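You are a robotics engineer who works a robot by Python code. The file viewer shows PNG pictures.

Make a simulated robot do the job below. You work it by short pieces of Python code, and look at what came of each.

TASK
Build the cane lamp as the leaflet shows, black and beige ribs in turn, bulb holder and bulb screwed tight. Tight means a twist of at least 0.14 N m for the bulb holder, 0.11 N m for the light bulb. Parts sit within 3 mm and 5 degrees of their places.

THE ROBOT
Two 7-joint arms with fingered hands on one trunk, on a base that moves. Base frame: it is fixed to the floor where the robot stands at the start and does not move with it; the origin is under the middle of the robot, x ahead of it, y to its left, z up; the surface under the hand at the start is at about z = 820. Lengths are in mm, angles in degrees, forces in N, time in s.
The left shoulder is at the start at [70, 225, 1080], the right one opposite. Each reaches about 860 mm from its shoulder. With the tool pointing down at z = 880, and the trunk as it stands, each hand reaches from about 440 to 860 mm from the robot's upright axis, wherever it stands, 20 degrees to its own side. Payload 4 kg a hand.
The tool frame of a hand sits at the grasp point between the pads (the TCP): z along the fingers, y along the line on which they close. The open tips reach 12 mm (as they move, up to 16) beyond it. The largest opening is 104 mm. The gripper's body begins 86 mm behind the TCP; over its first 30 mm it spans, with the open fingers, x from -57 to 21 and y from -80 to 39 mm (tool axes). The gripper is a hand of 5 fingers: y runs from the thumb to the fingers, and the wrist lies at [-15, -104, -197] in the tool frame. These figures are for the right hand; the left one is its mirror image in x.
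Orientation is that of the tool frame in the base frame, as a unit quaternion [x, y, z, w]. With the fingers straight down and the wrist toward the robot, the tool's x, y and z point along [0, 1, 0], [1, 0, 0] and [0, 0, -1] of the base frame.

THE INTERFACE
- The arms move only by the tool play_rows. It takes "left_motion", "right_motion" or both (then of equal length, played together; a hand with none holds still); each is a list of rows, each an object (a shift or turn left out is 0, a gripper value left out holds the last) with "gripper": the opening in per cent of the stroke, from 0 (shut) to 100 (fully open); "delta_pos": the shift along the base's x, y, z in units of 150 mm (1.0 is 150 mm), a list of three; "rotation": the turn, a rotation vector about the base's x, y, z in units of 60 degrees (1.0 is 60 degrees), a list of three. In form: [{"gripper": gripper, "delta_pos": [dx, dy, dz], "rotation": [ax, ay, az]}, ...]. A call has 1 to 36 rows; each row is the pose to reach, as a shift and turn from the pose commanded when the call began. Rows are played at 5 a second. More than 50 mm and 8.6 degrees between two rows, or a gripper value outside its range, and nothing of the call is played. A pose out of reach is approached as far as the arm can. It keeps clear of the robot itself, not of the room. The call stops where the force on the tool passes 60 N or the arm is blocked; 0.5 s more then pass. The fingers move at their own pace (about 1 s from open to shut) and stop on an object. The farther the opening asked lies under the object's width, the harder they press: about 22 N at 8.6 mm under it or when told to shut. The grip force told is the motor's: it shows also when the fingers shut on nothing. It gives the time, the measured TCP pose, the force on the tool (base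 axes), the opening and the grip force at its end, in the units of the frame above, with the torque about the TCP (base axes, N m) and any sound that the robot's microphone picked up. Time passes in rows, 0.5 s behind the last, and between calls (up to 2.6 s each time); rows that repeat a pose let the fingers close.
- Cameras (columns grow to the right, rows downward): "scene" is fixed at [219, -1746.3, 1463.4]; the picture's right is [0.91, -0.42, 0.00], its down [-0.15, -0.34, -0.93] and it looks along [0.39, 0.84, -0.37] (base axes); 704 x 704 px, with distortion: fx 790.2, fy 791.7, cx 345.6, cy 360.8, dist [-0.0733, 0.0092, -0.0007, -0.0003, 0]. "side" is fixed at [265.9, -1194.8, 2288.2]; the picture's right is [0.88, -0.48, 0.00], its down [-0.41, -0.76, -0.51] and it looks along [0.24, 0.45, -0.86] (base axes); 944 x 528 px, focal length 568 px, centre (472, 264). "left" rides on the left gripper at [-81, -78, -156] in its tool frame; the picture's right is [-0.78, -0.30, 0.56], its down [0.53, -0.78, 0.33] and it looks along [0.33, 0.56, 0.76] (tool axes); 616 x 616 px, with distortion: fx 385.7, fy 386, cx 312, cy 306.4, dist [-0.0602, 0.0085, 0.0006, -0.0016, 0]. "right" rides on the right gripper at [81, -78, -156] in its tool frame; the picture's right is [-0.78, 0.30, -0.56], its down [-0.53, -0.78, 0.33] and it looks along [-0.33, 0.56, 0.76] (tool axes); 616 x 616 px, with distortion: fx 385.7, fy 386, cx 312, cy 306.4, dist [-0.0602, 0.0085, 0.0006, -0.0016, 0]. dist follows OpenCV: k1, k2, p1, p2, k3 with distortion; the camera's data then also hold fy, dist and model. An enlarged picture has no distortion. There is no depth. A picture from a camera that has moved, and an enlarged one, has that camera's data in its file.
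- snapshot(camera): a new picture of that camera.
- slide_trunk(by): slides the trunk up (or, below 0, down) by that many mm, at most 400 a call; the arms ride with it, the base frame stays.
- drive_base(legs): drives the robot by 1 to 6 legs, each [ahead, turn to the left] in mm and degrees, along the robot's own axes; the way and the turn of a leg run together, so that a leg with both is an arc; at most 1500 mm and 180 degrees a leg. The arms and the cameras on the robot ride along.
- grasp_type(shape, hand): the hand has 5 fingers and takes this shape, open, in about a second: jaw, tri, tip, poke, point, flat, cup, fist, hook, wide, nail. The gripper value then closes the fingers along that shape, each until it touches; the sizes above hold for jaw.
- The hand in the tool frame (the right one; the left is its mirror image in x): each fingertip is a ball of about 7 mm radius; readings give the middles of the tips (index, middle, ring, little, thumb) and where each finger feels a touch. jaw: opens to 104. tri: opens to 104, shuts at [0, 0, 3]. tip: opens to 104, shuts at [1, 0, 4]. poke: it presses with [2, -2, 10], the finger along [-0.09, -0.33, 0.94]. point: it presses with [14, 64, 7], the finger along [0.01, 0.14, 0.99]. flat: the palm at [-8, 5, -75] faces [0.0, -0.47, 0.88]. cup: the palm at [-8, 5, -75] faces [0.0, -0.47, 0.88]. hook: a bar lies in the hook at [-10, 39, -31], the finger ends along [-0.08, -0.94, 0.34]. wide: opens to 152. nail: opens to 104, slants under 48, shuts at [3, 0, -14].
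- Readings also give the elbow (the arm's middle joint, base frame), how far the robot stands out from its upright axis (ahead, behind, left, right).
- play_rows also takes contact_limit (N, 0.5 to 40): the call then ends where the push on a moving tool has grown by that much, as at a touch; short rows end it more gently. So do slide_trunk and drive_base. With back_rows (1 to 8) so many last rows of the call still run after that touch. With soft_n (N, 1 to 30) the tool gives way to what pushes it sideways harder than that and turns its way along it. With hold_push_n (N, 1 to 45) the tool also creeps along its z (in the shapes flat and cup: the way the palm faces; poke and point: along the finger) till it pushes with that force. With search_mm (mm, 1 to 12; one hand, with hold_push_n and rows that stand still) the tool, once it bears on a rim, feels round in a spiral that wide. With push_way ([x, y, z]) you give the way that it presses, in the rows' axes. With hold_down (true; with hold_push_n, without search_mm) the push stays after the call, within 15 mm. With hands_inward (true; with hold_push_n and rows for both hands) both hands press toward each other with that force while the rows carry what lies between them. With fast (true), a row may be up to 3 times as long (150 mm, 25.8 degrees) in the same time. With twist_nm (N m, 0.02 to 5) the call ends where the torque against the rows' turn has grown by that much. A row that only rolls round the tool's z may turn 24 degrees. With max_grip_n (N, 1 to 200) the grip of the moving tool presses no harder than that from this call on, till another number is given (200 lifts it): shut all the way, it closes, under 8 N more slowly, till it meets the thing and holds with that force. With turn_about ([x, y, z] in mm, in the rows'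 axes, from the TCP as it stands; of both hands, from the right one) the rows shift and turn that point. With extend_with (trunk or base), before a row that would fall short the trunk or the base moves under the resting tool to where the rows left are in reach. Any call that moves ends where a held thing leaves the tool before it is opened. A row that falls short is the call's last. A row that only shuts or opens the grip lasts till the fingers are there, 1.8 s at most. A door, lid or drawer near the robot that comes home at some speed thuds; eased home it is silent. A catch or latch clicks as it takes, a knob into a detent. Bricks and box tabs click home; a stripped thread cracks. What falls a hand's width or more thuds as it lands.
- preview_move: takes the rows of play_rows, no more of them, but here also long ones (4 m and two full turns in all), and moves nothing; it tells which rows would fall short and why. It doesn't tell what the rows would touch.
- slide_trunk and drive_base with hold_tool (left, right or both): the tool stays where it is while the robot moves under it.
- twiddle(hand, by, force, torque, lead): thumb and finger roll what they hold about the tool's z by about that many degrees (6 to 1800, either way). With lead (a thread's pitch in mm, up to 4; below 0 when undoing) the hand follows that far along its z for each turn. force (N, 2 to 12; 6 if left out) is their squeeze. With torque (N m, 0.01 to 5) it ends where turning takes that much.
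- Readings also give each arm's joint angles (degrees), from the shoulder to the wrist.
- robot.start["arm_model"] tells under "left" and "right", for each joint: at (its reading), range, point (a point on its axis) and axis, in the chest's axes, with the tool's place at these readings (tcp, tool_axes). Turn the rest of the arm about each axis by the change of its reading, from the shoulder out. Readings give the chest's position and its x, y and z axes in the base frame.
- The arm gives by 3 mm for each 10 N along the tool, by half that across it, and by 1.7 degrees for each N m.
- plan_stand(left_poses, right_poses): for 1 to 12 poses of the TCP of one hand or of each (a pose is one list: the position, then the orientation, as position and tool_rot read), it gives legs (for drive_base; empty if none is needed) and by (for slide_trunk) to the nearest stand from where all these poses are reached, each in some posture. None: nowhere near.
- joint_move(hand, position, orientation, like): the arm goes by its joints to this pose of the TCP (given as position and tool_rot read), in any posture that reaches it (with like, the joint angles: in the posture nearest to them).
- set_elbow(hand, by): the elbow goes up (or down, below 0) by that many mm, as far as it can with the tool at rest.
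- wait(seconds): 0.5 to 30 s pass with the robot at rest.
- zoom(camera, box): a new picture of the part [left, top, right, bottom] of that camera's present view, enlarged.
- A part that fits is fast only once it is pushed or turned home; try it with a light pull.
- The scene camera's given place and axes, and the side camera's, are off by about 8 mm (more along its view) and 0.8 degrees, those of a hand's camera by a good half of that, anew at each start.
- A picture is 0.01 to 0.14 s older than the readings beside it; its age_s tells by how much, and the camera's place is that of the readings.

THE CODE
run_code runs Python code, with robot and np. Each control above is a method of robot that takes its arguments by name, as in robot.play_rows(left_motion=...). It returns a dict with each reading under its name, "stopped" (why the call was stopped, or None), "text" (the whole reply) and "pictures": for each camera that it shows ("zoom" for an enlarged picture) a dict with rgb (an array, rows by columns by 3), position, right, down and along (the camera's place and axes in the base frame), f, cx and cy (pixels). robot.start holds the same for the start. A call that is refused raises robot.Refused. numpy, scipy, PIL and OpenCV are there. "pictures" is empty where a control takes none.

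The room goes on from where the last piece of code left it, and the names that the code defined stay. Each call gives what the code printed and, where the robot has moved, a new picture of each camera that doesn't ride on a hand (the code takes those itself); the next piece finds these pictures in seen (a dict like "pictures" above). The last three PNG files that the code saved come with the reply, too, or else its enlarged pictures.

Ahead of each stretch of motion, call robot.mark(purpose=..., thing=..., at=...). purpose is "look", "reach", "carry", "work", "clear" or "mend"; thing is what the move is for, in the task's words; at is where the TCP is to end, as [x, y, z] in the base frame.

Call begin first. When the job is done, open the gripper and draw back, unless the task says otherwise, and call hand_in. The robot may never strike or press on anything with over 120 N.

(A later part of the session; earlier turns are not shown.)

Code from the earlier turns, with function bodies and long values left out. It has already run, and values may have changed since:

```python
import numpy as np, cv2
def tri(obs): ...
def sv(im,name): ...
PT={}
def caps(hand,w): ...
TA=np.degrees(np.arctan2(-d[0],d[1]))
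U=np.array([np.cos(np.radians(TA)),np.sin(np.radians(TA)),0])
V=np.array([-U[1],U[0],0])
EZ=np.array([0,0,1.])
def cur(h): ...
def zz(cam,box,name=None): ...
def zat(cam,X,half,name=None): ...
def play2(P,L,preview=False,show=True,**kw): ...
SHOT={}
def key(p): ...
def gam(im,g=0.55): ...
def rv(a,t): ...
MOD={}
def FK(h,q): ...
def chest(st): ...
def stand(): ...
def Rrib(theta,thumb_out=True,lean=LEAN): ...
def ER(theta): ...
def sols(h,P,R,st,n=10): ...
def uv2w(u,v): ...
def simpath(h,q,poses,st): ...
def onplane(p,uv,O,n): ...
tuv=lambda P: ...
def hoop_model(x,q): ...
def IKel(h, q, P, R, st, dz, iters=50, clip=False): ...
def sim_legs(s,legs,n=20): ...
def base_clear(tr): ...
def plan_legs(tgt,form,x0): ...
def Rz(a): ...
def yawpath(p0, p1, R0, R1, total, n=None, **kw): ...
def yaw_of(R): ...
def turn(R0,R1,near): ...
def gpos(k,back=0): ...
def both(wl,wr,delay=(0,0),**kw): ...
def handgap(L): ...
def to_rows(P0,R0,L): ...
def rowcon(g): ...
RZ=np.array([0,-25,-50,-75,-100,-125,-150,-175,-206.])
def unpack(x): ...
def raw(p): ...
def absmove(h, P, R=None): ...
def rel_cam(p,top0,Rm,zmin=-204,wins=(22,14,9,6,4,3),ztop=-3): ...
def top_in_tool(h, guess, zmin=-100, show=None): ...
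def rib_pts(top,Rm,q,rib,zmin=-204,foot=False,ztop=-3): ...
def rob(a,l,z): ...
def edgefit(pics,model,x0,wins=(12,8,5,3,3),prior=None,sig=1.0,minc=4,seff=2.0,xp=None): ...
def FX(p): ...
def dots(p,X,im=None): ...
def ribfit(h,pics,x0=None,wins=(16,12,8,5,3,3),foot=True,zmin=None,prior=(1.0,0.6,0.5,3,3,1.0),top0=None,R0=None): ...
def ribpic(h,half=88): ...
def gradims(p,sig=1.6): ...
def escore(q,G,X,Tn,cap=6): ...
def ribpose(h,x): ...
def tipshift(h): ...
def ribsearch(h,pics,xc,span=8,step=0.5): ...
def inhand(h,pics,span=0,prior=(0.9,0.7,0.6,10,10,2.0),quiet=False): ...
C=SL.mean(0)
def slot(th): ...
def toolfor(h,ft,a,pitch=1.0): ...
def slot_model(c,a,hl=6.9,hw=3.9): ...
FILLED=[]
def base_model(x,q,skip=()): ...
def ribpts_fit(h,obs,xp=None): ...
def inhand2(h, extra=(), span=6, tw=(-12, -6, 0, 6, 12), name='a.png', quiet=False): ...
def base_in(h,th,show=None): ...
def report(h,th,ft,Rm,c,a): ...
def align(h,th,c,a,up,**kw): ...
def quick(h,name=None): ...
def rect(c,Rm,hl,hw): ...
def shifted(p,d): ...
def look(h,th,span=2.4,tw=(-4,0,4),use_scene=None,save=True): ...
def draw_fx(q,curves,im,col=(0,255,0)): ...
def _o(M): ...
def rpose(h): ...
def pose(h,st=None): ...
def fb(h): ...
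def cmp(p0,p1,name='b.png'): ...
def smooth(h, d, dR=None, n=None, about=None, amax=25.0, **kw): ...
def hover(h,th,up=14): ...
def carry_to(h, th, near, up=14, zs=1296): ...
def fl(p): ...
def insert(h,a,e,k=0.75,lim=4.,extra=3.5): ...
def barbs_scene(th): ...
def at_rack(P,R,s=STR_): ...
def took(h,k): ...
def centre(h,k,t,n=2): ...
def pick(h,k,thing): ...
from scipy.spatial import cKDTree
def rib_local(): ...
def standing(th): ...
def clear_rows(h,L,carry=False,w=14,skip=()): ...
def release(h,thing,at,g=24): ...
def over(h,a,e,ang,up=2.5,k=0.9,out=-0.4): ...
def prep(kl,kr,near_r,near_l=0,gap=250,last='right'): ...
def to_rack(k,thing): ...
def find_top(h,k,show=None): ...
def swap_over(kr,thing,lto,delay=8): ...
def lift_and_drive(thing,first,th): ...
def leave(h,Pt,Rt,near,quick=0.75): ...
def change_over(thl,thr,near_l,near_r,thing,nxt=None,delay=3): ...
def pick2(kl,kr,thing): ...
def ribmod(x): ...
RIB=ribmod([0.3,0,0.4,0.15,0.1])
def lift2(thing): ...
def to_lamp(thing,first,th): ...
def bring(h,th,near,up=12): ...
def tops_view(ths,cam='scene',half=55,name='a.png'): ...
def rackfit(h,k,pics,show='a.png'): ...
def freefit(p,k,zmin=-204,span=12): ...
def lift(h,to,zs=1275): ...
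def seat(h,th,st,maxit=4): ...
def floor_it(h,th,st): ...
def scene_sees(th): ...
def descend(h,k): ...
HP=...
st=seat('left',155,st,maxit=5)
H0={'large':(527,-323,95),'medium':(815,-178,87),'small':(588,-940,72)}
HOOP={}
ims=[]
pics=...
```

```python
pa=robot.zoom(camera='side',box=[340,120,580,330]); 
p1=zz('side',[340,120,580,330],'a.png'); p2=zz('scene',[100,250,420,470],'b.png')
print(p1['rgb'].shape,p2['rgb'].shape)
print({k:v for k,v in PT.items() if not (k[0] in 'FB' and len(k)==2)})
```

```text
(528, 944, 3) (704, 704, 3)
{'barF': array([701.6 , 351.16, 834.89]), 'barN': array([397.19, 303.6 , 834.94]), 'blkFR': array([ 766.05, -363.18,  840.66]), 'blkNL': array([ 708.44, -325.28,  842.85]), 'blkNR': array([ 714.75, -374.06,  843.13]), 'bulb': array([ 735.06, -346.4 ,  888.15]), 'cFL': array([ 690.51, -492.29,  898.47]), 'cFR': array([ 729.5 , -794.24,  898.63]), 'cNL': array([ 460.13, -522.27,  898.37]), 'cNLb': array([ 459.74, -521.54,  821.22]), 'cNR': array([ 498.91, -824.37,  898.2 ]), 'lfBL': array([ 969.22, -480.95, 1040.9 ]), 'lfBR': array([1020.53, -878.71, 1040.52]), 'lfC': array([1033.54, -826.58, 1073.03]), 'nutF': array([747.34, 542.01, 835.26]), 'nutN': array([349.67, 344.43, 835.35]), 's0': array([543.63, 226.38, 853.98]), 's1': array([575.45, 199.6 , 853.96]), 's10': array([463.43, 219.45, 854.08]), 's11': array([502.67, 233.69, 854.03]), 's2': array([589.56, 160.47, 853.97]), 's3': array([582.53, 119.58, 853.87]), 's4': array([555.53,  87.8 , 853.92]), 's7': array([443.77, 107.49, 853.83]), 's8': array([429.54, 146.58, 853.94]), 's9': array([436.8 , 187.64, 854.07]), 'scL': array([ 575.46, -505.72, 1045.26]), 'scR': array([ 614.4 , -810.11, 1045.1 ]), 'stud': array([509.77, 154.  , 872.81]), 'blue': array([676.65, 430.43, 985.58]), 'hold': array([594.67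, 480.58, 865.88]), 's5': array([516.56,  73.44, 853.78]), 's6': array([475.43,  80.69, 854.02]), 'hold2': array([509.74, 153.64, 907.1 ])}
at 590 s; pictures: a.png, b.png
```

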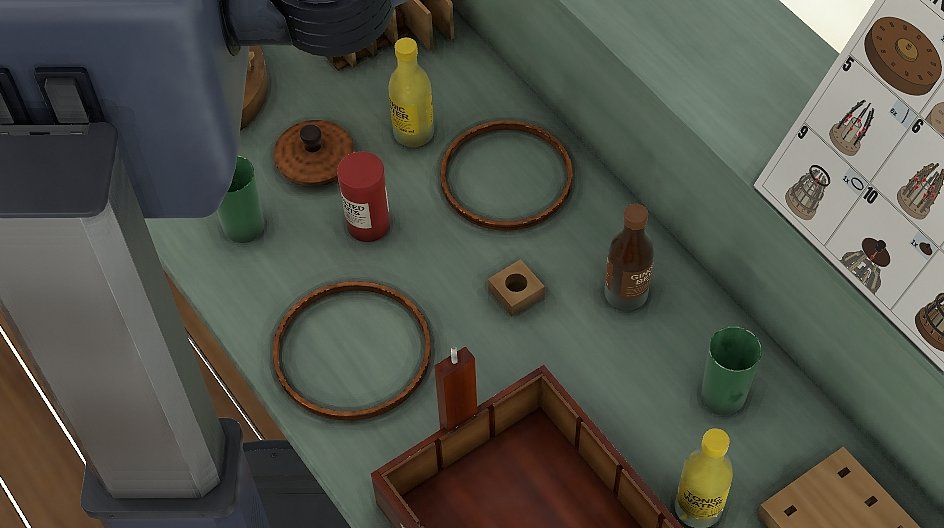

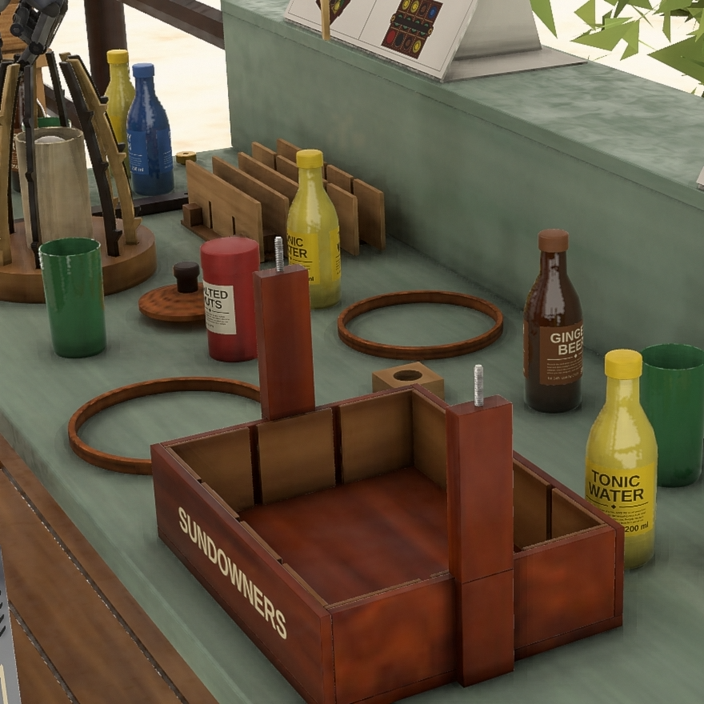

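```python
q1,q2=FX(p1),FX(p2); OBJ={}
for n,a_,b_ in (('yellow',(406,45),(310,154)),('can',(361,169),(229,244)),('cup',(234,176),(70,248)),('brown',(636,211),(553,233)),('knob',(311,131),(186,266)),('post',(454,358),(281,269)),('yellow2',(716,439),(623,355)),('cup2',(735,347),(679,358))):
    X,er_=tri([(q1,a_),(q2,b_)]); OBJ[n]=X; print(n,X,er_)
def sd_cyl(X,c,r,z0,z1):
    dr=np.hypot(X[:,0]-c[0],X[:,1]-c[1])-r; dz=np.maximum(z0-X[:,2],X[:,2]-z1); return np.where((dr<0)&(dz<0),np.maximum(dr,dz),np.hypot(np.maximum(dr,0),np.maximum(dz,0)))
def sd_box(X,u0,u1,v0,v1,z1):
    u=X[:,:2]@U[:2]; v=X[:,:2]@V[:2]; d=np.c_[np.maximum(u0-u,u-u1),np.maximum(v0-v,v-v1),X[:,2]-z1]; return np.linalg.norm(np.maximum(d,0),axis=1)+np.minimum(d.max(1),0)
uv_=lambda p:(p[:2]@U[:2],p[:2]@V[:2])
print([np.round(uv_(PT[k])) for k in ('cFL','cFR','cNL','cNR','scL','scR')])
def obstacles(X,lamp=True):
    D={}
    for n in ('yellow','brown','yellow2'): D[n]=np.minimum(sd_cyl(X,OBJ[n],29,800,935),sd_cyl(X,OBJ[n],16,800,OBJ[n][2]))
    D['can']=sd_cyl(X,OBJ['can'],31,800,OBJ['can'][2]); D['cup']=sd_cyl(X,OBJ['cup'],34,800,OBJ['cup'][2]); D['cup2']=sd_cyl(X,OBJ['cup2'],34,800,OBJ['cup2'][2])
    D['cap']=np.minimum(sd_cyl(X,OBJ['knob'],54,800,845),sd_cyl(X,OBJ['knob'],14,800,874))
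    D['block']=sd_cyl(X,(737,-349),37,800,844); D['wall']=sd_box(X,895,1300,-1200,500,1027); D['crate']=sd_box(X,390,625,-882,-573,900)
    D['post']=np.minimum(sd_box(X,484,531,-584,-563,1020),sd_box(X,484,531,-891,-870,1020)); D['stud']=np.minimum(sd_cyl(X,PT['scL'],5,800,1047),sd_cyl(X,PT['scR'],5,800,1047))
    D['div']=sd_box(X,690,895,-45,240,905); D['rail']=sd_box(X,-900,1300,-1230,-1160,985); D['rack']=sd_box(X,720,860,-1130,-820,850)
    for n,c_,r_ in (('blue',PT['blue'],30),('black',(421,401),34),('cup3',(549,415),34)): D[n]=sd_cyl(X,c_,r_,800,986 if n=='blue' else 930)
    if lamp: D['lamp']=np.minimum(cKDTree(np.vstack([standing(t) for t in range(5,360,30)])).query(X)[0]-3.2,sd_cyl(X,C,104,800,854))
    return D
LAMPTREE=cKDTree(np.vstack([standing(t) for t in range(5,360,30)]))
def hoop_pose(h,c,ro,phi,lean,w,zc):
    # phi: azimuth from the hoop's middle to the left hand; tips w apart (centres), their centres at height zc
    s=1 if h=='left' else -1; er=s*ER(phi); fw=ER(phi-90); sl,cl=np.sin(np.radians(lean)),np.cos(np.radians(lean))
    zt=-sl*er-cl*EZ; R=np.array([np.cross(fw,zt),fw,zt]).T; d=np.sqrt((ro+7)**2-(w/2)**2)
    return np.array([c[0],c[1],zc])+d*er-3.3*zt,R
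def hand_clear(h,P,R,w,lamp=False):
    A,ra=caps(h,w-14); X=P+A@R.T; D=obstacles(X,False)
    if lamp: D['lamp']=LAMPTREE.query(X)[0]-3.2
    k=min(D,key=lambda n:(D[n]-ra).min()); return round(float((D[k]-ra).min())),k
for k in ('large','medium','small'):
    x=HOOP[k]; print(k)
    for phi in range(40,200,10):
        print(phi,[(lean,min(hand_clear(h,*hoop_pose(h,x,x[2],phi,lean,50,828),50) for h in('left','right'))) for lean in (0,12,20,28)])
```

```text
yellow [740.68 -56.88 982.89] [0.3, 0.3]
can [ 621.68 -166.06  933.35] [0.2, 0.2]
cup [482.95 -98.02 928.21] [1.8, 1.8]
brown [ 855.47 -409.05  984.12] [0.1, 0.1]
knob [608.22 -32.52 871.17] [0.5, 0.5]
post [ 576.97 -501.11 1018.9 ] [0.2, 0.2]
yellow2 [ 776.49 -697.84  984.8 ] [0.1, 0.1]
cup2 [ 884.38 -587.7   923.37] [2.3, 2.3]
[array([ 623., -576.]), array([ 623., -880.]), array([ 390., -576.]), array([ 391., -881.]), array([ 507., -574.]), array([ 507., -881.])]
large
40 [(0, (8, 'can')), (12, (-12, 'can')), (20, (-20, 'can')), (28, (-30, 'can'))]
50 [(0, (7, 'can')), (12, (-14, 'can')), (20, (-24, 'can')), (28, (-35, 'can'))]
60 [(0, (3, 'can')), (12, (-17, 'can')), (20, (-29, 'can')), (28, (-40, 'can'))]
70 [(0, (1, 'can')), (12, (-16, 'can')), (20, (-24, 'can')), (28, (-29, 'can'))]
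80 [(0, (13, 'can')), (12, (4, 'can')), (20, (-6, 'cup')), (28, (-23, 'cup'))]
90 [(0, (16, 'post')), (12, (-2, 'post')), (20, (-8, 'post')), (28, (-16, 'cup'))]
100 [(0, (19, 'post')), (12, (-1, 'post')), (20, (-13, 'post')), (28, (-23, 'post'))]
110 [(0, (20, 'post')), (12, (-3, 'post')), (20, (-16, 'post')), (28, (-24, 'post'))]
120 [(0, (5, 'post')), (12, (-25, 'post')), (20, (-43, 'post')), (28, (-50, 'post'))]
130 [(0, (-8, 'post')), (12, (-45, 'post')), (20, (-55, 'post')), (28, (-55, 'post'))]
140 [(0, (-22, 'post')), (12, (-48, 'post')), (20, (-46, 'post')), (28, (-29, 'post'))]
150 [(0, (-21, 'post')), (12, (-39, 'post')), (20, (-19, 'post')), (28, (2, 'post'))]
160 [(0, (-15, 'post')), (12, (-8, 'post')), (20, (14, 'post')), (28, (11, 'block'))]
170 [(0, (2, 'post')), (12, (22, 'block')), (20, (14, 'block')), (28, (7, 'block'))]
180 [(0, (27, 'post')), (12, (30, 'block')), (20, (24, 'block')), (28, (19, 'block'))]
190 [(0, (50, 'block')), (12, (42, 'block')), (20, (37, 'block')), (28, (31, 'block'))]
medium
40 [(0, (-24, 'wall')), (12, (-39, 'wall')), (20, (-49, 'wall')), (28, (-57, 'wall'))]
50 [(0, (-13, 'wall')), (12, (-26, 'wall')), (20, (-35, 'wall')), (28, (-42, 'wall'))]
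60 [(0, (-7, 'yellow')), (12, (-10, 'wall')), (20, (-16, 'wall')), (28, (-22, 'wall'))]
70 [(0, (-25, 'yellow')), (12, (-8, 'yellow')), (20, (0, 'block')), (28, (-6, 'block'))]
80 [(0, (-38, 'yellow')), (12, (-32, 'yellow')), (20, (-14, 'yellow')), (28, (-8, 'yellow'))]
90 [(0, (-38, 'yellow')), (12, (-51, 'yellow')), (20, (-34, 'yellow')), (28, (-25, 'yellow'))]
100 [(0, (-24, 'yellow')), (12, (-46, 'yellow')), (20, (-40, 'yellow')), (28, (-30, 'yellow'))]
110 [(0, (-15, 'yellow')), (12, (-24, 'yellow')), (20, (-27, 'yellow')), (28, (-29, 'yellow'))]
120 [(0, (-24, 'yellow')), (12, (-31, 'yellow')), (20, (-35, 'yellow')), (28, (-37, 'yellow'))]
130 [(0, (-29, 'yellow')), (12, (-34, 'yellow')), (20, (-38, 'yellow')), (28, (-40, 'brown'))]
140 [(0, (-14, 'yellow')), (12, (-19, 'wall')), (20, (-27, 'wall')), (28, (-33, 'wall'))]
150 [(0, (-19, 'wall')), (12, (-34, 'wall')), (20, (-43, 'wall')), (28, (-51, 'wall'))]
160 [(0, (-28, 'wall')), (12, (-45, 'wall')), (20, (-55, 'wall')), (28, (-63, 'wall'))]
170 [(0, (-33, 'wall')), (12, (-51, 'wall')), (20, (-62, 'wall')), (28, (-84, 'wall'))]
180 [(0, (-34, 'wall')), (12, (-60, 'wall')), (20, (-82, 'wall')), (28, (-100, 'wall'))]
190 [(0, (-39, 'wall')), (12, (-73, 'wall')), (20, (-92, 'wall')), (28, (-109, 'wall'))]
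small
40 [(0, (-50, 'post')), (12, (-51, 'post')), (20, (-34, 'post')), (28, (-22, 'post'))]
50 [(0, (-40, 'post')), (12, (-53, 'post')), (20, (-40, 'post')), (28, (-28, 'post'))]
60 [(0, (-26, 'post')), (12, (-45, 'post')), (20, (-32, 'post')), (28, (-21, 'post'))]
70 [(0, (-13, 'post')), (12, (-24, 'post')), (20, (-25, 'post')), (28, (-25, 'post'))]
80 [(0, (-14, 'post')), (12, (-24, 'post')), (20, (-24, 'post')), (28, (-30, 'crate'))]
90 [(0, (-16, 'post')), (12, (-20, 'crate')), (20, (-28, 'crate')), (28, (-48, 'rail'))]
100 [(0, (-10, 'crate')), (12, (-23, 'crate')), (20, (-40, 'rail')), (28, (-59, 'rail'))]
110 [(0, (-11, 'crate')), (12, (-27, 'rail')), (20, (-49, 'rail')), (28, (-62, 'rail'))]
120 [(0, (-8, 'crate')), (12, (-34, 'rail')), (20, (-50, 'rail')), (28, (-65, 'rail'))]
130 [(0, (-6, 'rail')), (12, (-36, 'rail')), (20, (-50, 'rail')), (28, (-63, 'rail'))]
140 [(0, (-8, 'rail')), (12, (-33, 'rail')), (20, (-50, 'rail')), (28, (-62, 'rail'))]
150 [(0, (-7, 'rail')), (12, (-28, 'rail')), (20, (-40, 'rail')), (28, (-53, 'rail'))]
160 [(0, (-2, 'rail')), (12, (-20, 'rail')), (20, (-34, 'rail')), (28, (-45, 'rail'))]
170 [(0, (5, 'rail')), (12, (-9, 'rail')), (20, (-20, 'rail')), (28, (-33, 'rail'))]
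180 [(0, (14, 'rail')), (12, (6, 'rail')), (20, (-3, 'rail')), (28, (-13, 'rail'))]
190 [(0, (19, 'rail')), (12, (13, 'rail')), (20, (7, 'rail')), (28, (0, 'rail'))]
at 590 s; pictures: none, as the robot has not moved
```

```python
FILLED.append(155)
hd=stand()[2]
_,RLn=hoop_pose('left',(0,0),94,hd+90,20,50,0)
wl=leave('left',rob(440,330,1160),RLn,87); wr=carry_to('right',275,194,up=10,zs=1296)
P,L=both(wl,wr,delay=(0,1)); g_=handgap(L); cl=clear_rows('left',L['left'],w=24,skip=(155,)); cr=clear_rows('right',L['right'],True); print('gap',g_,cl,cr)
r=play2(P,L,preview=True); st=None
if 'every row' in r['text'] and g_>70 and cl[0]>2 and min(cr)>4:
    release('left','beige rib',wl[-1]['p'],24)
    robot.mark(purpose='carry',thing='beige rib',at=fl(wr[-1]['p']))
    r=play2(P,L,show=True)
    inhand2('right',name=None); st=look('right',275)
```

```text
gap 167 (np.float64(11.2), 1000000000.0) (np.float64(11.6), np.float64(17.0))
34 rows; every row is in reach
left fingertips at the last pose, as now bent (base frame): [[240.0, 237.0, 1157.0], [209.0, 242.0, 1212.0], [192.0, 248.0, 1213.0], [180.0, 253.0, 1213.0], [229.0, 219.0, 1159.0]]
right fingertips at the last pose, as now bent (base frame): [[514.0, 122.0, 1078.0], [523.0, 134.0, 1141.0], [540.0, 136.0, 1147.0], [551.0, 137.0, 1152.0], [516.0, 103.0, 1086.0]]
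opened 24.5 [-0.3, -0.4, -0.7] [477.7, 169.6, 1053.6] [-0.1, 20.2, 3.2] [0.4, -20.4, 3.5]
time: 599.0 | left_position: [234.8, 231.3, 1160.6] | left_tool_rot: [0.238, 0.955, -0.044, 0.172] | left_wrist_force: [0.3, -1.0, -0.5] | left_moment: [-0.02, -0.02, 0.0] | left_grip_width: 24.3 | left_grasp_force: 0.2 | left_joint angles: [70.9, 92.3, -91.3, 123.1, 69.6, -31.8, 45.7] | right_position: [515.2, 117.2, 1084.2] | right_tool_rot: [-0.024, 0.984, -0.176, 0.009] | right_wrist_force: [0.0, 0.3, -0.7] | right_moment: [0.02, 0.04, -0.01] | right_grip_width: 5.4 | right_grasp_force: 7.4 | right_touch: [[1.0, 4.0, 4.6], -, -, -, [0.0, -8.1, 3.0]] | right_joint angles: [82.5, 14.4, -104.5, 94.0, -113.3, 64.7, -124.3] | left joints allow a turn about the tool's z of: [0.0, -130.0] | right joints allow a turn about the tool's z of: [110.0, -30.0] | robot x, y, heading: [321.5, -313.6, 61.9]
right t=599.0 change [ 1.75 -1.58  0.26 -0.8  -0.79  2.71] {'n': 116, 'med': 0.5, 'inl': 0.95} 651 foot [516.49  76.9  863.95] tips [0.7, 7.7, 4.5] [-0.9, -12.7, 3.0]
base off [-0.08  0.15  0.   -1.74] {'n': 51, 'med': 0.24, 'inl': 0.86}
right t=599.0 change [ 1.76 -1.25 -0.51 -0.88 -0.83  2.93] {'n': 198, 'med': 0.5, 'inl': 0.88} 728 tips [0.7, 7.7, 4.5] [-0.9, -12.7, 3.0]
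foot vs slot (out,side,up) [-3.11  0.52 11.  ] angles [-0.31  0.34  0.74]
at 599 s; pictures: scene, side, a.png
```

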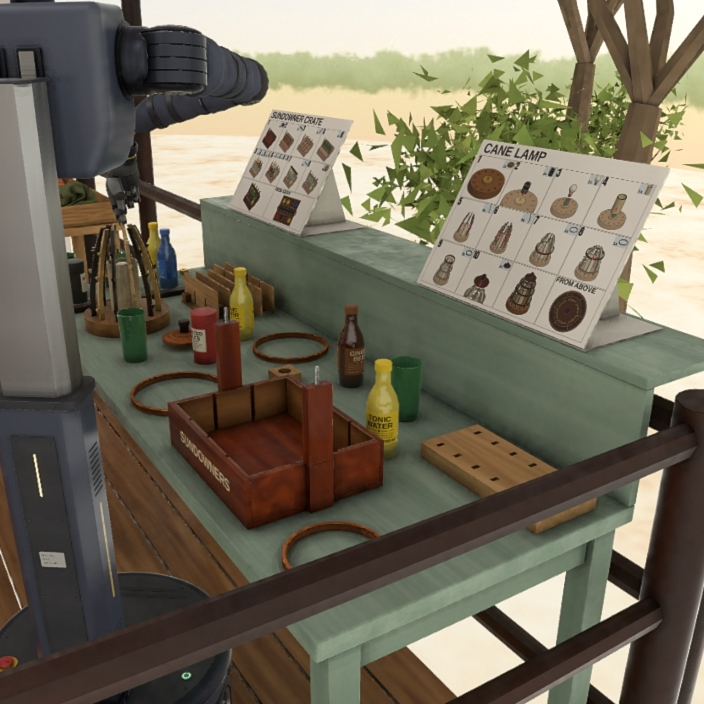

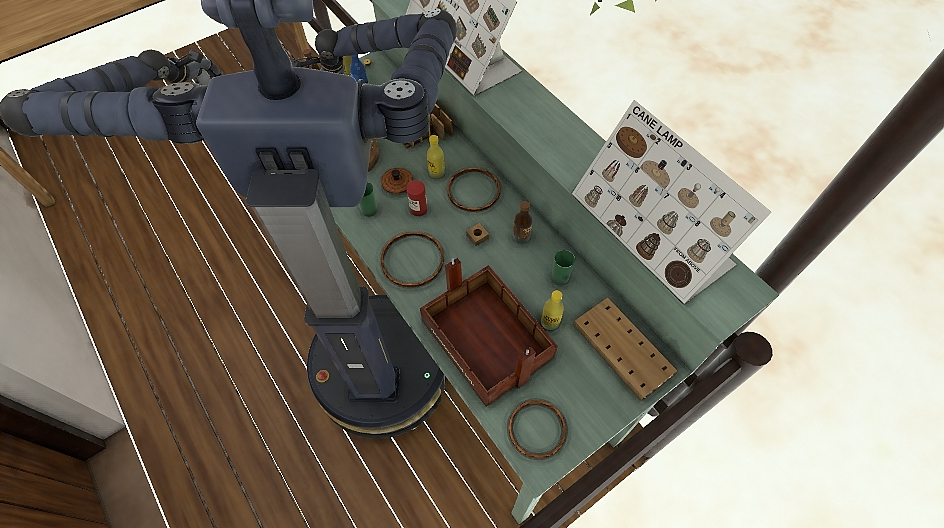

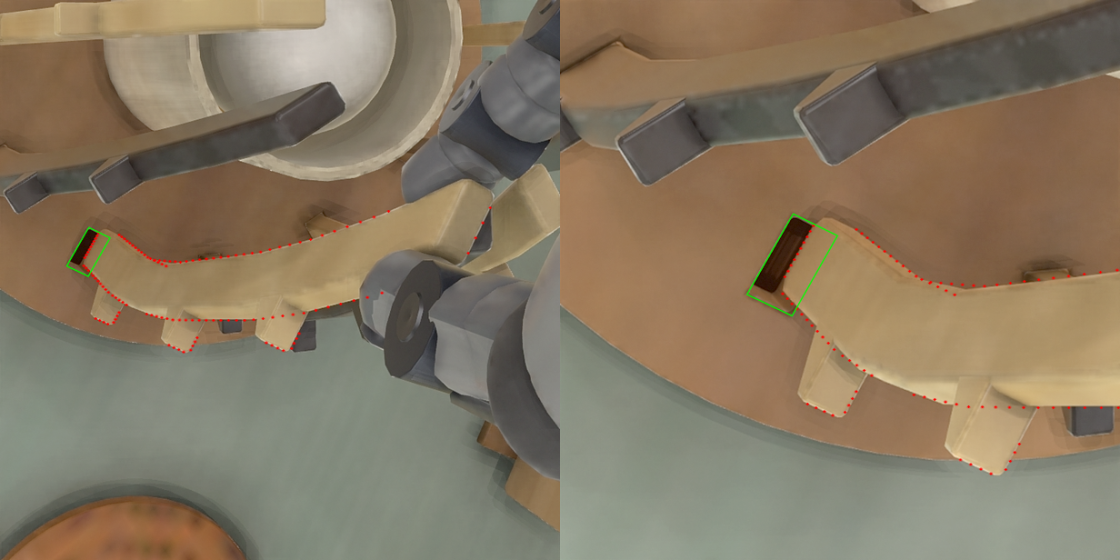

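```python
st=seat('right',275,st,maxit=5)
```

```text
base off [-0.3   0.18 -0.   -1.68] {'n': 44, 'med': 0.22, 'inl': 0.91}
right t=600.9 change [ 1.68 -1.68 -0.27  0.41  0.02 -1.1 ] {'n': 200, 'med': 0.51, 'inl': 0.88} 718 tips [0.7, 7.7, 4.5] [0.7, -12.9, 3.3]
foot vs slot (out,side,up) [-3.96  1.27  1.93] angles [ 1.04  1.08 -3.33]
base off [ 0.34 -0.43  0.   -1.21] {'n': 43, 'med': 0.26, 'inl': 0.86}
right t=602.2 change [ 1.65 -0.87 -0.38 -0.41  0.96  3.36] {'n': 202, 'med': 0.49, 'inl': 0.88} 718 tips [0.7, 7.7, 4.5] [0.0, -12.8, 2.1]
foot vs slot (out,side,up) [-3.58  0.88  1.46] angles [0.21 2.16 1.16]
base off [ 0.27 -0.42  0.   -1.56] {'n': 42, 'med': 0.25, 'inl': 0.83}
right t=603.3 change [ 1.73 -0.98 -0.41 -0.83  0.59  3.31] {'n': 202, 'med': 0.48, 'inl': 0.86} 708 tips [0.7, 7.7, 4.5] [0.0, -12.8, 2.1]
foot vs slot (out,side,up) [ 0.74 -1.48  2.53] angles [-0.19  1.7   1.04]
base off [ 0.9  -0.24  0.   -1.99] {'n': 42, 'med': 0.27, 'inl': 0.9}
right t=604.0 change [ 1.74 -1.03 -0.44 -0.62  0.56  3.22] {'n': 201, 'med': 0.5, 'inl': 0.86} 709 tips [0.7, 7.7, 4.5] [0.0, -12.8, 2.1]
foot vs slot (out,side,up) [0.5  0.56 1.99] angles [0.05 1.74 0.99]
base off [-0.37 -0.25  0.   -2.29] {'n': 44, 'med': 0.24, 'inl': 0.93}
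right t=605.6 change [ 1.52 -0.95 -0.43 -0.21  0.47  1.21] {'n': 203, 'med': 0.51, 'inl': 0.9} 717 tips [0.7, 7.7, 4.5] [0.0, -12.8, 2.1]
foot vs slot (out,side,up) [-0.18  0.9  -4.67] angles [ 0.41  1.64 -1.02]
STOPPED stopped in row 7 (right hand): the force on the tool changed by as much as was asked; the commanded pose now lies on the row's line, as far along as the tool got
down 12.9 of 14.8 [0.2, 0.0, 1.3]
base off [-0.56 -1.64  0.   -0.6 ] {'n': 45, 'med': 0.22, 'inl': 0.91}
right t=607.9 change [ 0.29 -1.19  0.15  0.26 -1.51 -0.5 ] {'n': 192, 'med': 0.57, 'inl': 0.8} 679 tips [2.4, 8.9, 3.5] [1.1, -12.4, 2.9]
foot vs slot (out,side,up) [  0.43   2.09 -17.33] angles [ 0.86 -0.4  -2.72]
at 608 s; pictures: scene, side, a.png
```

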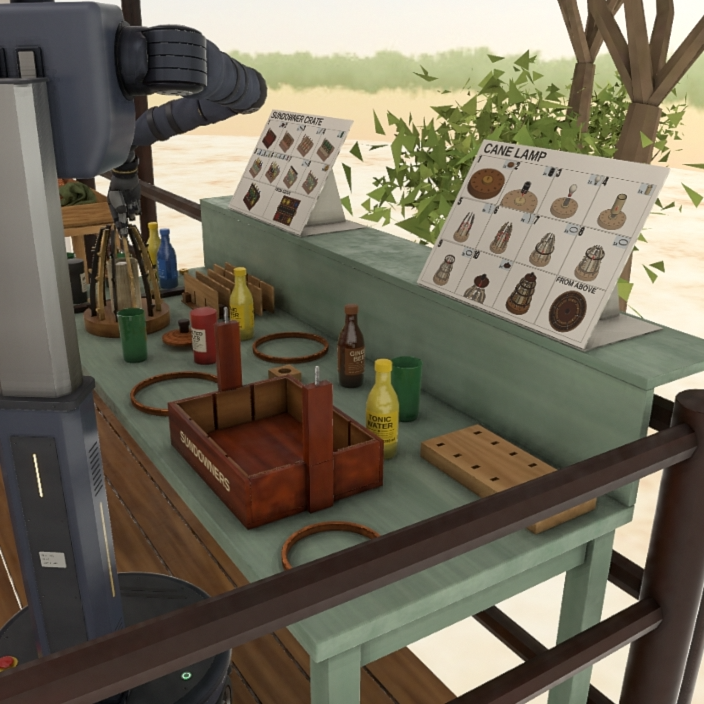

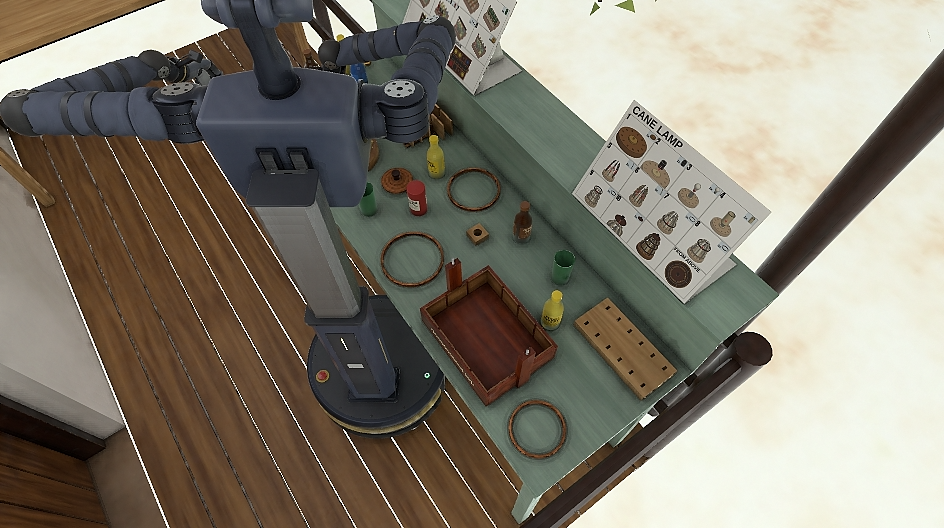

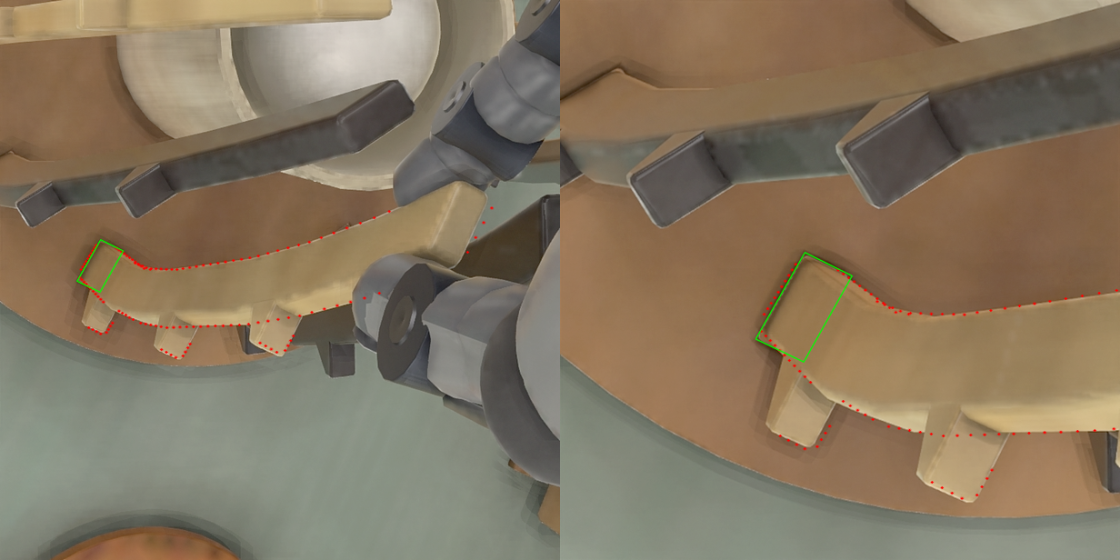

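```python
FILLED.append(275)
Pr,Rr=cur('right')
release('right','beige rib',Pr-38*Rr[:,2],24)
tops_view(FILLED)
def mapto(P,R,s):
    n=stand(); dR=Rz(n[2]-s[2]); return np.array([n[0],n[1],0])+dR@(np.array(P)-[s[0],s[1],0]),dR@R
def armcheck(h,P,R,s,cz=1445,dzs=(0,60,120,180)):
    out=[]
    for dz in dzs:
        q0=[80,20,-90,80,90 if h=='left' else -90,-60 if h=='left' else 60,60 if h=='left' else -60]
        q,err=IKel(h,q0,P,R,(s[0],s[1],s[2],cz),dz); out.append((dz,np.round(q).astype(int).tolist(),round(err,1)))
    return out
print(MOD['left'].keys(),[j['range'] for j in robot.start['arm_model']['left']['joints']] if 'joints' in robot.start['arm_model']['left'] else robot.start['arm_model']['left'].keys())
SA_=(*uv2w(215,-750),TA+88); SB_=(*uv2w(230,-330),TA+88)
for s,c_,z_ in ((SA_,HOOP['large'],828.5),(SA_,HOOP['large'],1090),(SB_,C,1090),(SB_,C,892)):
    print('at',z_,Rz(-s[2])@np.array([c_[0]-s[0],c_[1]-s[1],0]))
    for h in ('left','right'):
        P,R=hoop_pose(h,c_,94,s[2]+90,22,50,z_); print(h,hand_clear(h,P,R,50,lamp=True))
        for o in armcheck(h,P,R,s,dzs=(0,120,200)): print('   ',o)
```

```text
opened 26.2 [1.0, -0.2, -0.8] [515.4, 113.4, 1052.4] [0.7, 20.0, 4.6] [0.1, -20.6, 2.7]
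dict_keys(['at', 'pt', 'ax', 'tcp', 'R', 'lo', 'hi']) dict_keys(['at', 'range', 'point', 'axis', 'slides', 'tcp', 'tool_axes'])
at 828.5 [ 369.28 -249.07    0.  ]
left (104, 'post')
    (0, [93, -42, -165, 78, 34, -54, 196], np.float64(244.5))
    (120, [60, -54, -208, 67, 34, -38, 214], np.float64(42.8))
    (200, [54, -14, -143, 66, 7, -53, 158], np.float64(0.0))
right (29, 'block')
    (0, [93, 51, -183, 89, -246, 46, 13], np.float64(208.5))
    (120, [66, 44, -164, 78, -246, 45, 24], np.float64(28.5))
    (200, [-4, 55, -45, 78, -47, 5, -233], np.float64(0.0))
at 1090 [ 369.28 -249.07    0.  ]
left (190, 'post')
    (0, [92, -9, -125, 113, 32, -71, 153], np.float64(0.0))
    (120, [70, 3, -108, 113, 21, -83, 129], np.float64(0.0))
    (200, [53, 6, -94, 113, 12, -88, 111], np.float64(0.0))
right (159, 'post')
    (0, [75, 99, -115, 124, -125, 15, -130], np.float64(0.0))
    (120, [-46, 60, 25, 124, -112, 40, -158], np.float64(0.0))
    (200, [-34, 44, 26, 124, -115, 57, -168], np.float64(0.0))
at 1090 [ 427.93 -280.14    0.  ]
left (60, 'lamp')
    (0, [92, -10, -124, 100, 36, -62, 144], np.float64(0.0))
    (120, [69, 0, -103, 100, 24, -75, 120], np.float64(0.0))
    (200, [53, 2, -87, 100, 14, -81, 103], np.float64(0.0))
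right (60, 'lamp')
    (0, [18, 92, -54, 112, -97, 14, -153], np.float64(0.0))
    (120, [-30, 67, 13, 112, -104, 40, -163], np.float64(0.0))
    (200, [-21, 50, 18, 112, -111, 58, -171], np.float64(0.0))
at 892 [ 427.93 -280.14    0.  ]
left (17, 'lamp')
    (0, [94, -50, -172, 73, 42, -37, 195], np.float64(146.5))
    (120, [70, -23, -150, 68, 23, -46, 162], np.float64(0.0))
    (200, [54, -7, -120, 68, 9, -53, 133], np.float64(0.0))
right (4, 'div')
    (0, [93, 35, -192, 85, -243, 53, 33], np.float64(133.1))
    (120, [34, 67, -90, 81, -128, -6, -130], np.float64(0.0))
    (200, [-6, 54, -25, 81, -91, 21, -193], np.float64(0.0))
at 610 s; pictures: scene, side, a.png
```

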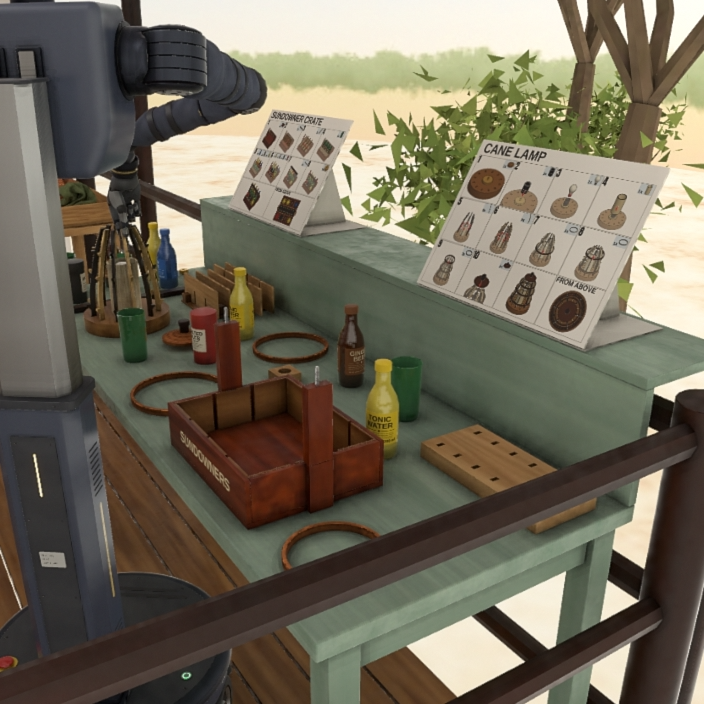

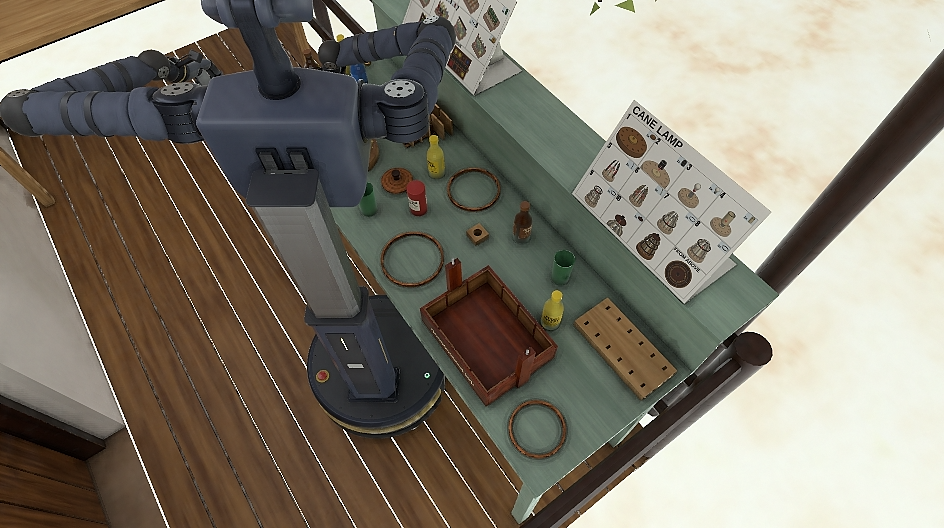

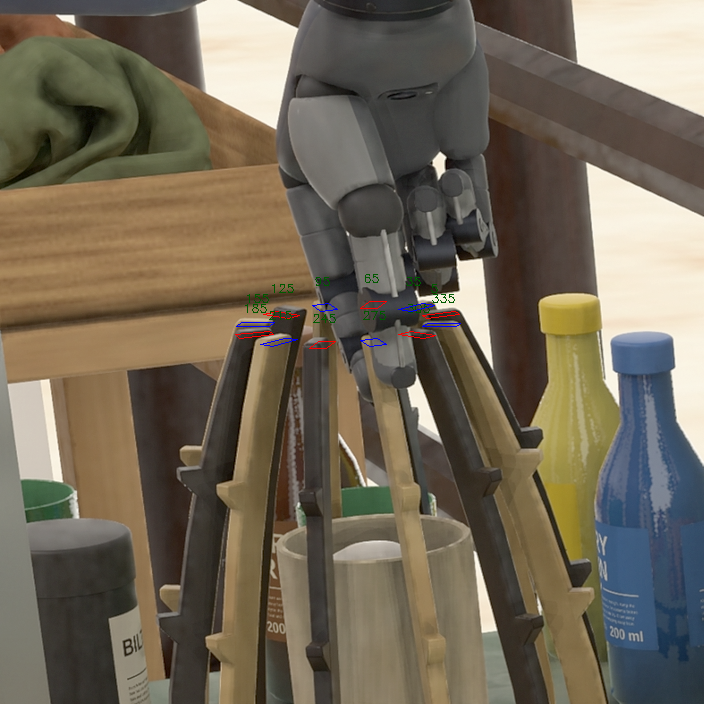

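```python
print(MOD['left']['lo'],MOD['left']['hi'],MOD['right']['lo'],MOD['right']['hi'])
def comfy(h,P,R,s,cz,q0=None):
    best=None
    for dz in (0,50,100,150,200):
        q,err=IKel(h,q0 if q0 is not None else ([80,20,-90,80,60,-60,100] if h=='left' else [80,20,-100,80,-90,60,-110]),P,R,(s[0],s[1],s[2],cz),dz)
        if err>1: continue
        m=min(np.minimum(q-MOD[h]['lo'],MOD[h]['hi']-q).min(),abs(q[5])-10,abs(abs(q[1])-90)+5)
        if best is None or m>best[0]: best=(round(m),dz,np.round(q).astype(int).tolist())
    return best
for phi in range(120,200,10): print(phi,[(lean,[hand_clear(h,*hoop_pose(h,C,94,phi,lean,50,891),50,True) for h in('left','right')]) for lean in (18,24)])
for (u_,v_,hd_,phi) in ((265,-745,70,180),(265,-745,78,180),(250,-760,62,178)):
    s=(*uv2w(u_,v_),hd_); c_=HOOP['large']; print(u_,v_,hd_,Rz(-s[2])@np.array([c_[0]-s[0],c_[1]-s[1],0]))
    for cz,z_ in ((1445,828.5),(1300,828.5),(1200,828.5),(1445,1090)):
        print('  ',cz,z_,[comfy(h,*hoop_pose(h,c_,94,phi,20,50,z_),s,cz) for h in('left','right')])
s=stand()
for phi in (150,170):
    for z_ in (1090,891): print('lamp',phi,z_,[comfy(h,*hoop_pose(h,C,94,phi,20,50,z_),s,1445) for h in('left','right')])
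```

```text
[ -66.  -23. -147.    2. -164. -115. -172.] [170. 147. 147. 144. 164. 115. 172.] [ -66.  -23. -147.    2. -164. -115. -172.] [170. 147. 147. 144. 164. 115. 172.]
120 [(18, [(11, 'lamp'), (11, 'lamp')]), (24, [(11, 'lamp'), (11, 'lamp')])]
130 [(18, [(11, 'lamp'), (11, 'lamp')]), (24, [(11, 'lamp'), (11, 'lamp')])]
140 [(18, [(4, 'lamp'), (4, 'lamp')]), (24, [(4, 'lamp'), (4, 'lamp')])]
150 [(18, [(11, 'lamp'), (11, 'lamp')]), (24, [(11, 'lamp'), (11, 'lamp')])]
160 [(18, [(11, 'lamp'), (11, 'lamp')]), (24, [(11, 'lamp'), (7, 'div')])]
170 [(18, [(4, 'lamp'), (4, 'lamp')]), (24, [(4, 'lamp'), (2, 'div')])]
180 [(18, [(11, 'lamp'), (8, 'div')]), (24, [(11, 'lamp'), (1, 'div')])]
190 [(18, [(11, 'lamp'), (9, 'div')]), (24, [(11, 'lamp'), (2, 'div')])]
265 -745 70 [412.91 -25.47   0.  ]
   1445 828.5 [(7, 200, [54, 16, -138, 89, -5, -67, 165]), (-35, 200, [45, 36, -107, 75, -199, 12, -63])]
   1300 828.5 [(25, 200, [45, 37, -104, 119, -6, -79, 130]), (20, 200, [28, 49, -66, 105, -144, 35, -134])]
   1200 828.5 [(10, 50, [83, 27, -130, 134, 15, -86, 154]), (25, 200, [24, 50, -48, 119, -136, 54, -139])]
   1445 1090 [(8, 0, [93, 21, -136, 136, 20, -83, 163]), (23, 200, [24, 49, -45, 121, -135, 57, -139])]
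265 -745 78 [405.35 -82.69   0.  ]
   1445 828.5 [(9, 200, [55, 10, -138, 85, -4, -62, 161]), (-40, 200, [37, 45, -98, 81, -204, 14, -61])]
   1300 828.5 [(30, 200, [49, 29, -107, 114, -2, -76, 127]), (17, 200, [11, 54, -48, 110, -147, 36, -134])]
   1200 828.5 [(15, 50, [83, 20, -127, 129, 18, -81, 149]), (20, 100, [43, 68, -76, 124, -144, 38, -114])]
   1445 1090 [(13, 0, [92, 15, -132, 131, 22, -79, 157]), (18, 100, [40, 69, -70, 126, -141, 41, -117])]
250 -760 62 [433.34  28.66   0.  ]
   1445 828.5 [(8, 200, [52, 24, -133, 90, -8, -66, 164]), (-26, 200, [51, 25, -113, 66, -190, 7, -68])]
   1300 828.5 [(24, 150, [58, 40, -118, 120, -2, -79, 144]), (25, 200, [40, 40, -76, 97, -138, 35, -137])]
   1200 828.5 [(8, 200, [33, 46, -77, 136, 1, -90, 113]), (32, 150, [51, 45, -77, 110, -132, 45, -131])]
   1445 1090 [(6, 200, [33, 46, -74, 138, 3, -92, 112]), (32, 150, [51, 46, -74, 112, -131, 48, -132])]
lamp 150 1090 [(28, 200, [27, 48, -45, 116, 36, -60, 57]), (9, 100, [69, 39, -98, 115, -155, 60, -76])]
lamp 150 891 [(16, 200, [38, 42, -85, 85, 11, -26, 89]), (-14, 200, [49, 28, -102, 85, -178, 41, -66])]
lamp 170 1090 [(18, 50, [79, 52, -114, 126, 18, -64, 125]), (30, 100, [68, 39, -93, 103, -134, 42, -112])]
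lamp 170 891 [(39, 200, [40, 42, -95, 95, -6, -49, 124]), (10, 200, [49, 27, -95, 72, -148, 20, -113])]
at 610 s; pictures: none, as the robot has not moved
```

```python
def arm_pts(h,q,s,cz):
    c_,Rc=chest((s[0],s[1],s[2],cz)); p,Rm,pts,axs=FK(h,q); S_,E_,W_=[c_+Rc@pts[i] for i in (1,3,5)]
    t=np.linspace(0,1,12)[:,None]; return np.vstack([S_+(E_-S_)*t,E_+(W_-E_)*t]),np.r_[[62]*12,np.linspace(58,48,12)]
def arm_clear(h,q,s,cz):
    X,rr=arm_pts(h,q,s,cz); D=obstacles(X,False); D['lamp']=LAMPTREE.query(X)[0]-3.2; k=min(D,key=lambda n:(D[n]-rr).min()); return round(float((D[k]-rr).min())),k
for (u_,v_,hd_,phi,lean) in ((265,-745,70,180,14),(250,-760,62,178,14),(230,-780,64,178,14)):
    s=(*uv2w(u_,v_),hd_); c_=HOOP['large']; print(u_,v_,hd_,Rz(-s[2])@np.array([c_[0]-s[0],c_[1]-s[1],0]),base_clear([s]))
    for cz in (1350,1280,1220):
        for h in ('left','right'):
            P,R=hoop_pose(h,c_,94,phi,lean,50,828.5); out=[]
            for dz in (50,100,150,200):
                q,err=IKel(h,[80,20,-90,80,60,-60,100] if h=='left' else [80,20,-100,80,-90,60,-110],P,R,(s[0],s[1],s[2],cz),dz)
                if err<1: out.append((dz,np.round(q).astype(int).tolist(),arm_clear(h,q,s,cz)))
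            print('  ',cz,h,out[:1],out[-1:])
```

```text
265 -745 70 [412.91 -25.47   0.  ] (42, 54)
   1350 left [(50, [84, -15, -167, 109, 23, -67, 195], (130, 'crate'))] [(200, [49, 29, -113, 109, -1, -80, 135], (130, 'crate'))]
   1350 right [(50, [84, 23, -155, 99, -203, 34, -23], (57, 'post'))] [(200, [35, 45, -80, 99, -159, 33, -120], (57, 'post'))]
   1280 left [(50, [84, 11, -144, 121, 19, -80, 167], (130, 'crate'))] [(200, [46, 34, -101, 121, 1, -88, 123], (130, 'crate'))]
   1280 right [(50, [82, 42, -133, 111, -175, 32, -68], (57, 'post'))] [(200, [29, 48, -65, 111, -150, 45, -130], (47, 'yellow2'))]
   1220 left [(50, [83, 22, -131, 130, 21, -87, 153], (130, 'crate'))] [(200, [44, 36, -91, 130, 5, -96, 115], (130, 'crate'))]
   1220 right [(50, [79, 51, -118, 119, -156, 37, -92], (57, 'post'))] [(200, [27, 49, -54, 119, -145, 55, -135], (4, 'yellow2'))]
250 -760 62 [433.34  28.66   0.  ] (71, 45)
   1350 left [(50, [85, -8, -168, 110, 21, -68, 198], (135, 'crate'))] [(200, [44, 37, -106, 111, -3, -78, 133], (135, 'crate'))]
   1350 right [(50, [84, 14, -153, 91, -201, 27, -21], (50, 'post'))] [(200, [44, 36, -87, 91, -152, 32, -124], (50, 'post'))]
   1280 left [(50, [84, 20, -145, 123, 17, -79, 167], (135, 'crate'))] [(200, [40, 42, -93, 123, -1, -86, 121], (135, 'crate'))]
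   1280 right [(50, [83, 31, -131, 102, -167, 27, -73], (50, 'post'))] [(200, [40, 39, -74, 102, -145, 44, -133], (36, 'yellow2'))]
   1220 left [(50, [83, 32, -131, 132, 19, -86, 152], (135, 'crate'))] [(200, [38, 43, -82, 132, 3, -94, 113], (135, 'crate'))]
   1220 right [(50, [81, 40, -117, 110, -148, 34, -97], (50, 'post'))] [(200, [39, 40, -64, 110, -141, 55, -137], (-12, 'yellow2'))]
230 -780 64 [461.77   7.76   0.  ] (87, 36)
   1350 left [(50, [85, -2, -162, 106, 21, -64, 186], (135, 'crate'))] [(200, [46, 34, -104, 106, 0, -75, 129], (135, 'crate'))]
   1350 right [(50, [84, 16, -153, 87, -204, 23, -18], (50, 'post'))] [(200, [43, 37, -83, 87, -146, 30, -131], (50, 'post'))]
   1280 left [(50, [84, 20, -140, 118, 19, -75, 160], (135, 'crate'))] [(200, [43, 38, -91, 118, 3, -83, 118], (135, 'crate'))]
   1280 right [(50, [82, 34, -130, 99, -163, 24, -78], (50, 'post'))] [(200, [40, 40, -70, 99, -141, 43, -138], (31, 'yellow2'))]
   1220 left [(50, [82, 30, -127, 126, 22, -82, 146], (135, 'crate'))] [(200, [41, 39, -81, 126, 7, -91, 110], (135, 'crate'))]
   1220 right [(50, [81, 42, -116, 106, -143, 31, -103], (50, 'post'))] [(200, [38, 40, -60, 106, -138, 54, -141], (-20, 'yellow2'))]
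at 610 s; pictures: none, as the robot has not moved
```

```python
SA_=(*uv2w(250,-760),64.); PHI=178; LEANH=15; WH=60
HANDS=('left','right')
def hp(h,c_,ro,phi,z_,out=0,s=None,lean=None):
    P,R=hoop_pose(h,c_,ro+out,phi,LEANH if lean is None else lean,WH,z_); return (P,R) if s is None else mapto(P,R,s)
T0={h:hp(h,HOOP['large'],94,PHI,1105,out=14,s=SA_) for h in HANDS}
wr=leave('right',*T0['right'],-7); wr[-1]['g']=44
P0,R0=cur('left'); wl=yawpath(P0,T0['left'][0],R0,T0['left'][1],turn(R0,T0['left'][1],24)); wl[0]['g']=44
P,L=both(wl,wr,delay=(3,0)); print('gap',handgap(L),clear_rows('left',L['left'],w=46),clear_rows('right',L['right'],w=25,skip=(275,)),[np.round(T0[h][0]) for h in HANDS]); r=play2(P,L,preview=True)
L2={h:L[h]+[(L[h][-1][0]-[0,0,d],L[h][-1][1],None) for d in (30,60,90,100,130,160,190,215)] for h in HANDS}; r=play2(P,L2,preview=True)
print([hand_clear(h,*hp(h,HOOP['large'],94,PHI,828.5,out=14),WH) for h in HANDS],[hand_clear(h,*hp(h,C,94,172,891,out=12),WH,True) for h in HANDS])
```

```text
gap 94 (np.float64(76.6), 1000000000.0) (np.float64(7.9), 1000000000.0) [array([ 402.,   84., 1108.]), array([ 626.,   68., 1108.])]
10 rows; every row is in reach
left fingertips at the last pose, as now bent (base frame): [[402.0, 105.0, 1105.0], [378.0, 82.0, 1151.0], [360.0, 80.0, 1155.0], [348.0, 80.0, 1159.0], [399.0, 65.0, 1106.0]]
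right fingertips at the last pose, as now bent (base frame): [[627.0, 88.0, 1106.0], [648.0, 62.0, 1154.0], [665.0, 57.0, 1157.0], [678.0, 56.0, 1160.0], [624.0, 47.0, 1106.0]]
18 rows; every row is in reach
left fingertips at the last pose, as now bent (base frame): [[402.0, 105.0, 890.0], [378.0, 82.0, 936.0], [360.0, 80.0, 940.0], [348.0, 80.0, 944.0], [399.0, 65.0, 891.0]]
right fingertips at the last pose, as now bent (base frame): [[627.0, 88.0, 891.0], [648.0, 62.0, 939.0], [665.0, 57.0, 942.0], [678.0, 56.0, 945.0], [624.0, 47.0, 891.0]]
[(111, 'post'), (15, 'block')] [(14, 'lamp'), (9, 'div')]
at 610 s; pictures: scene, side
```

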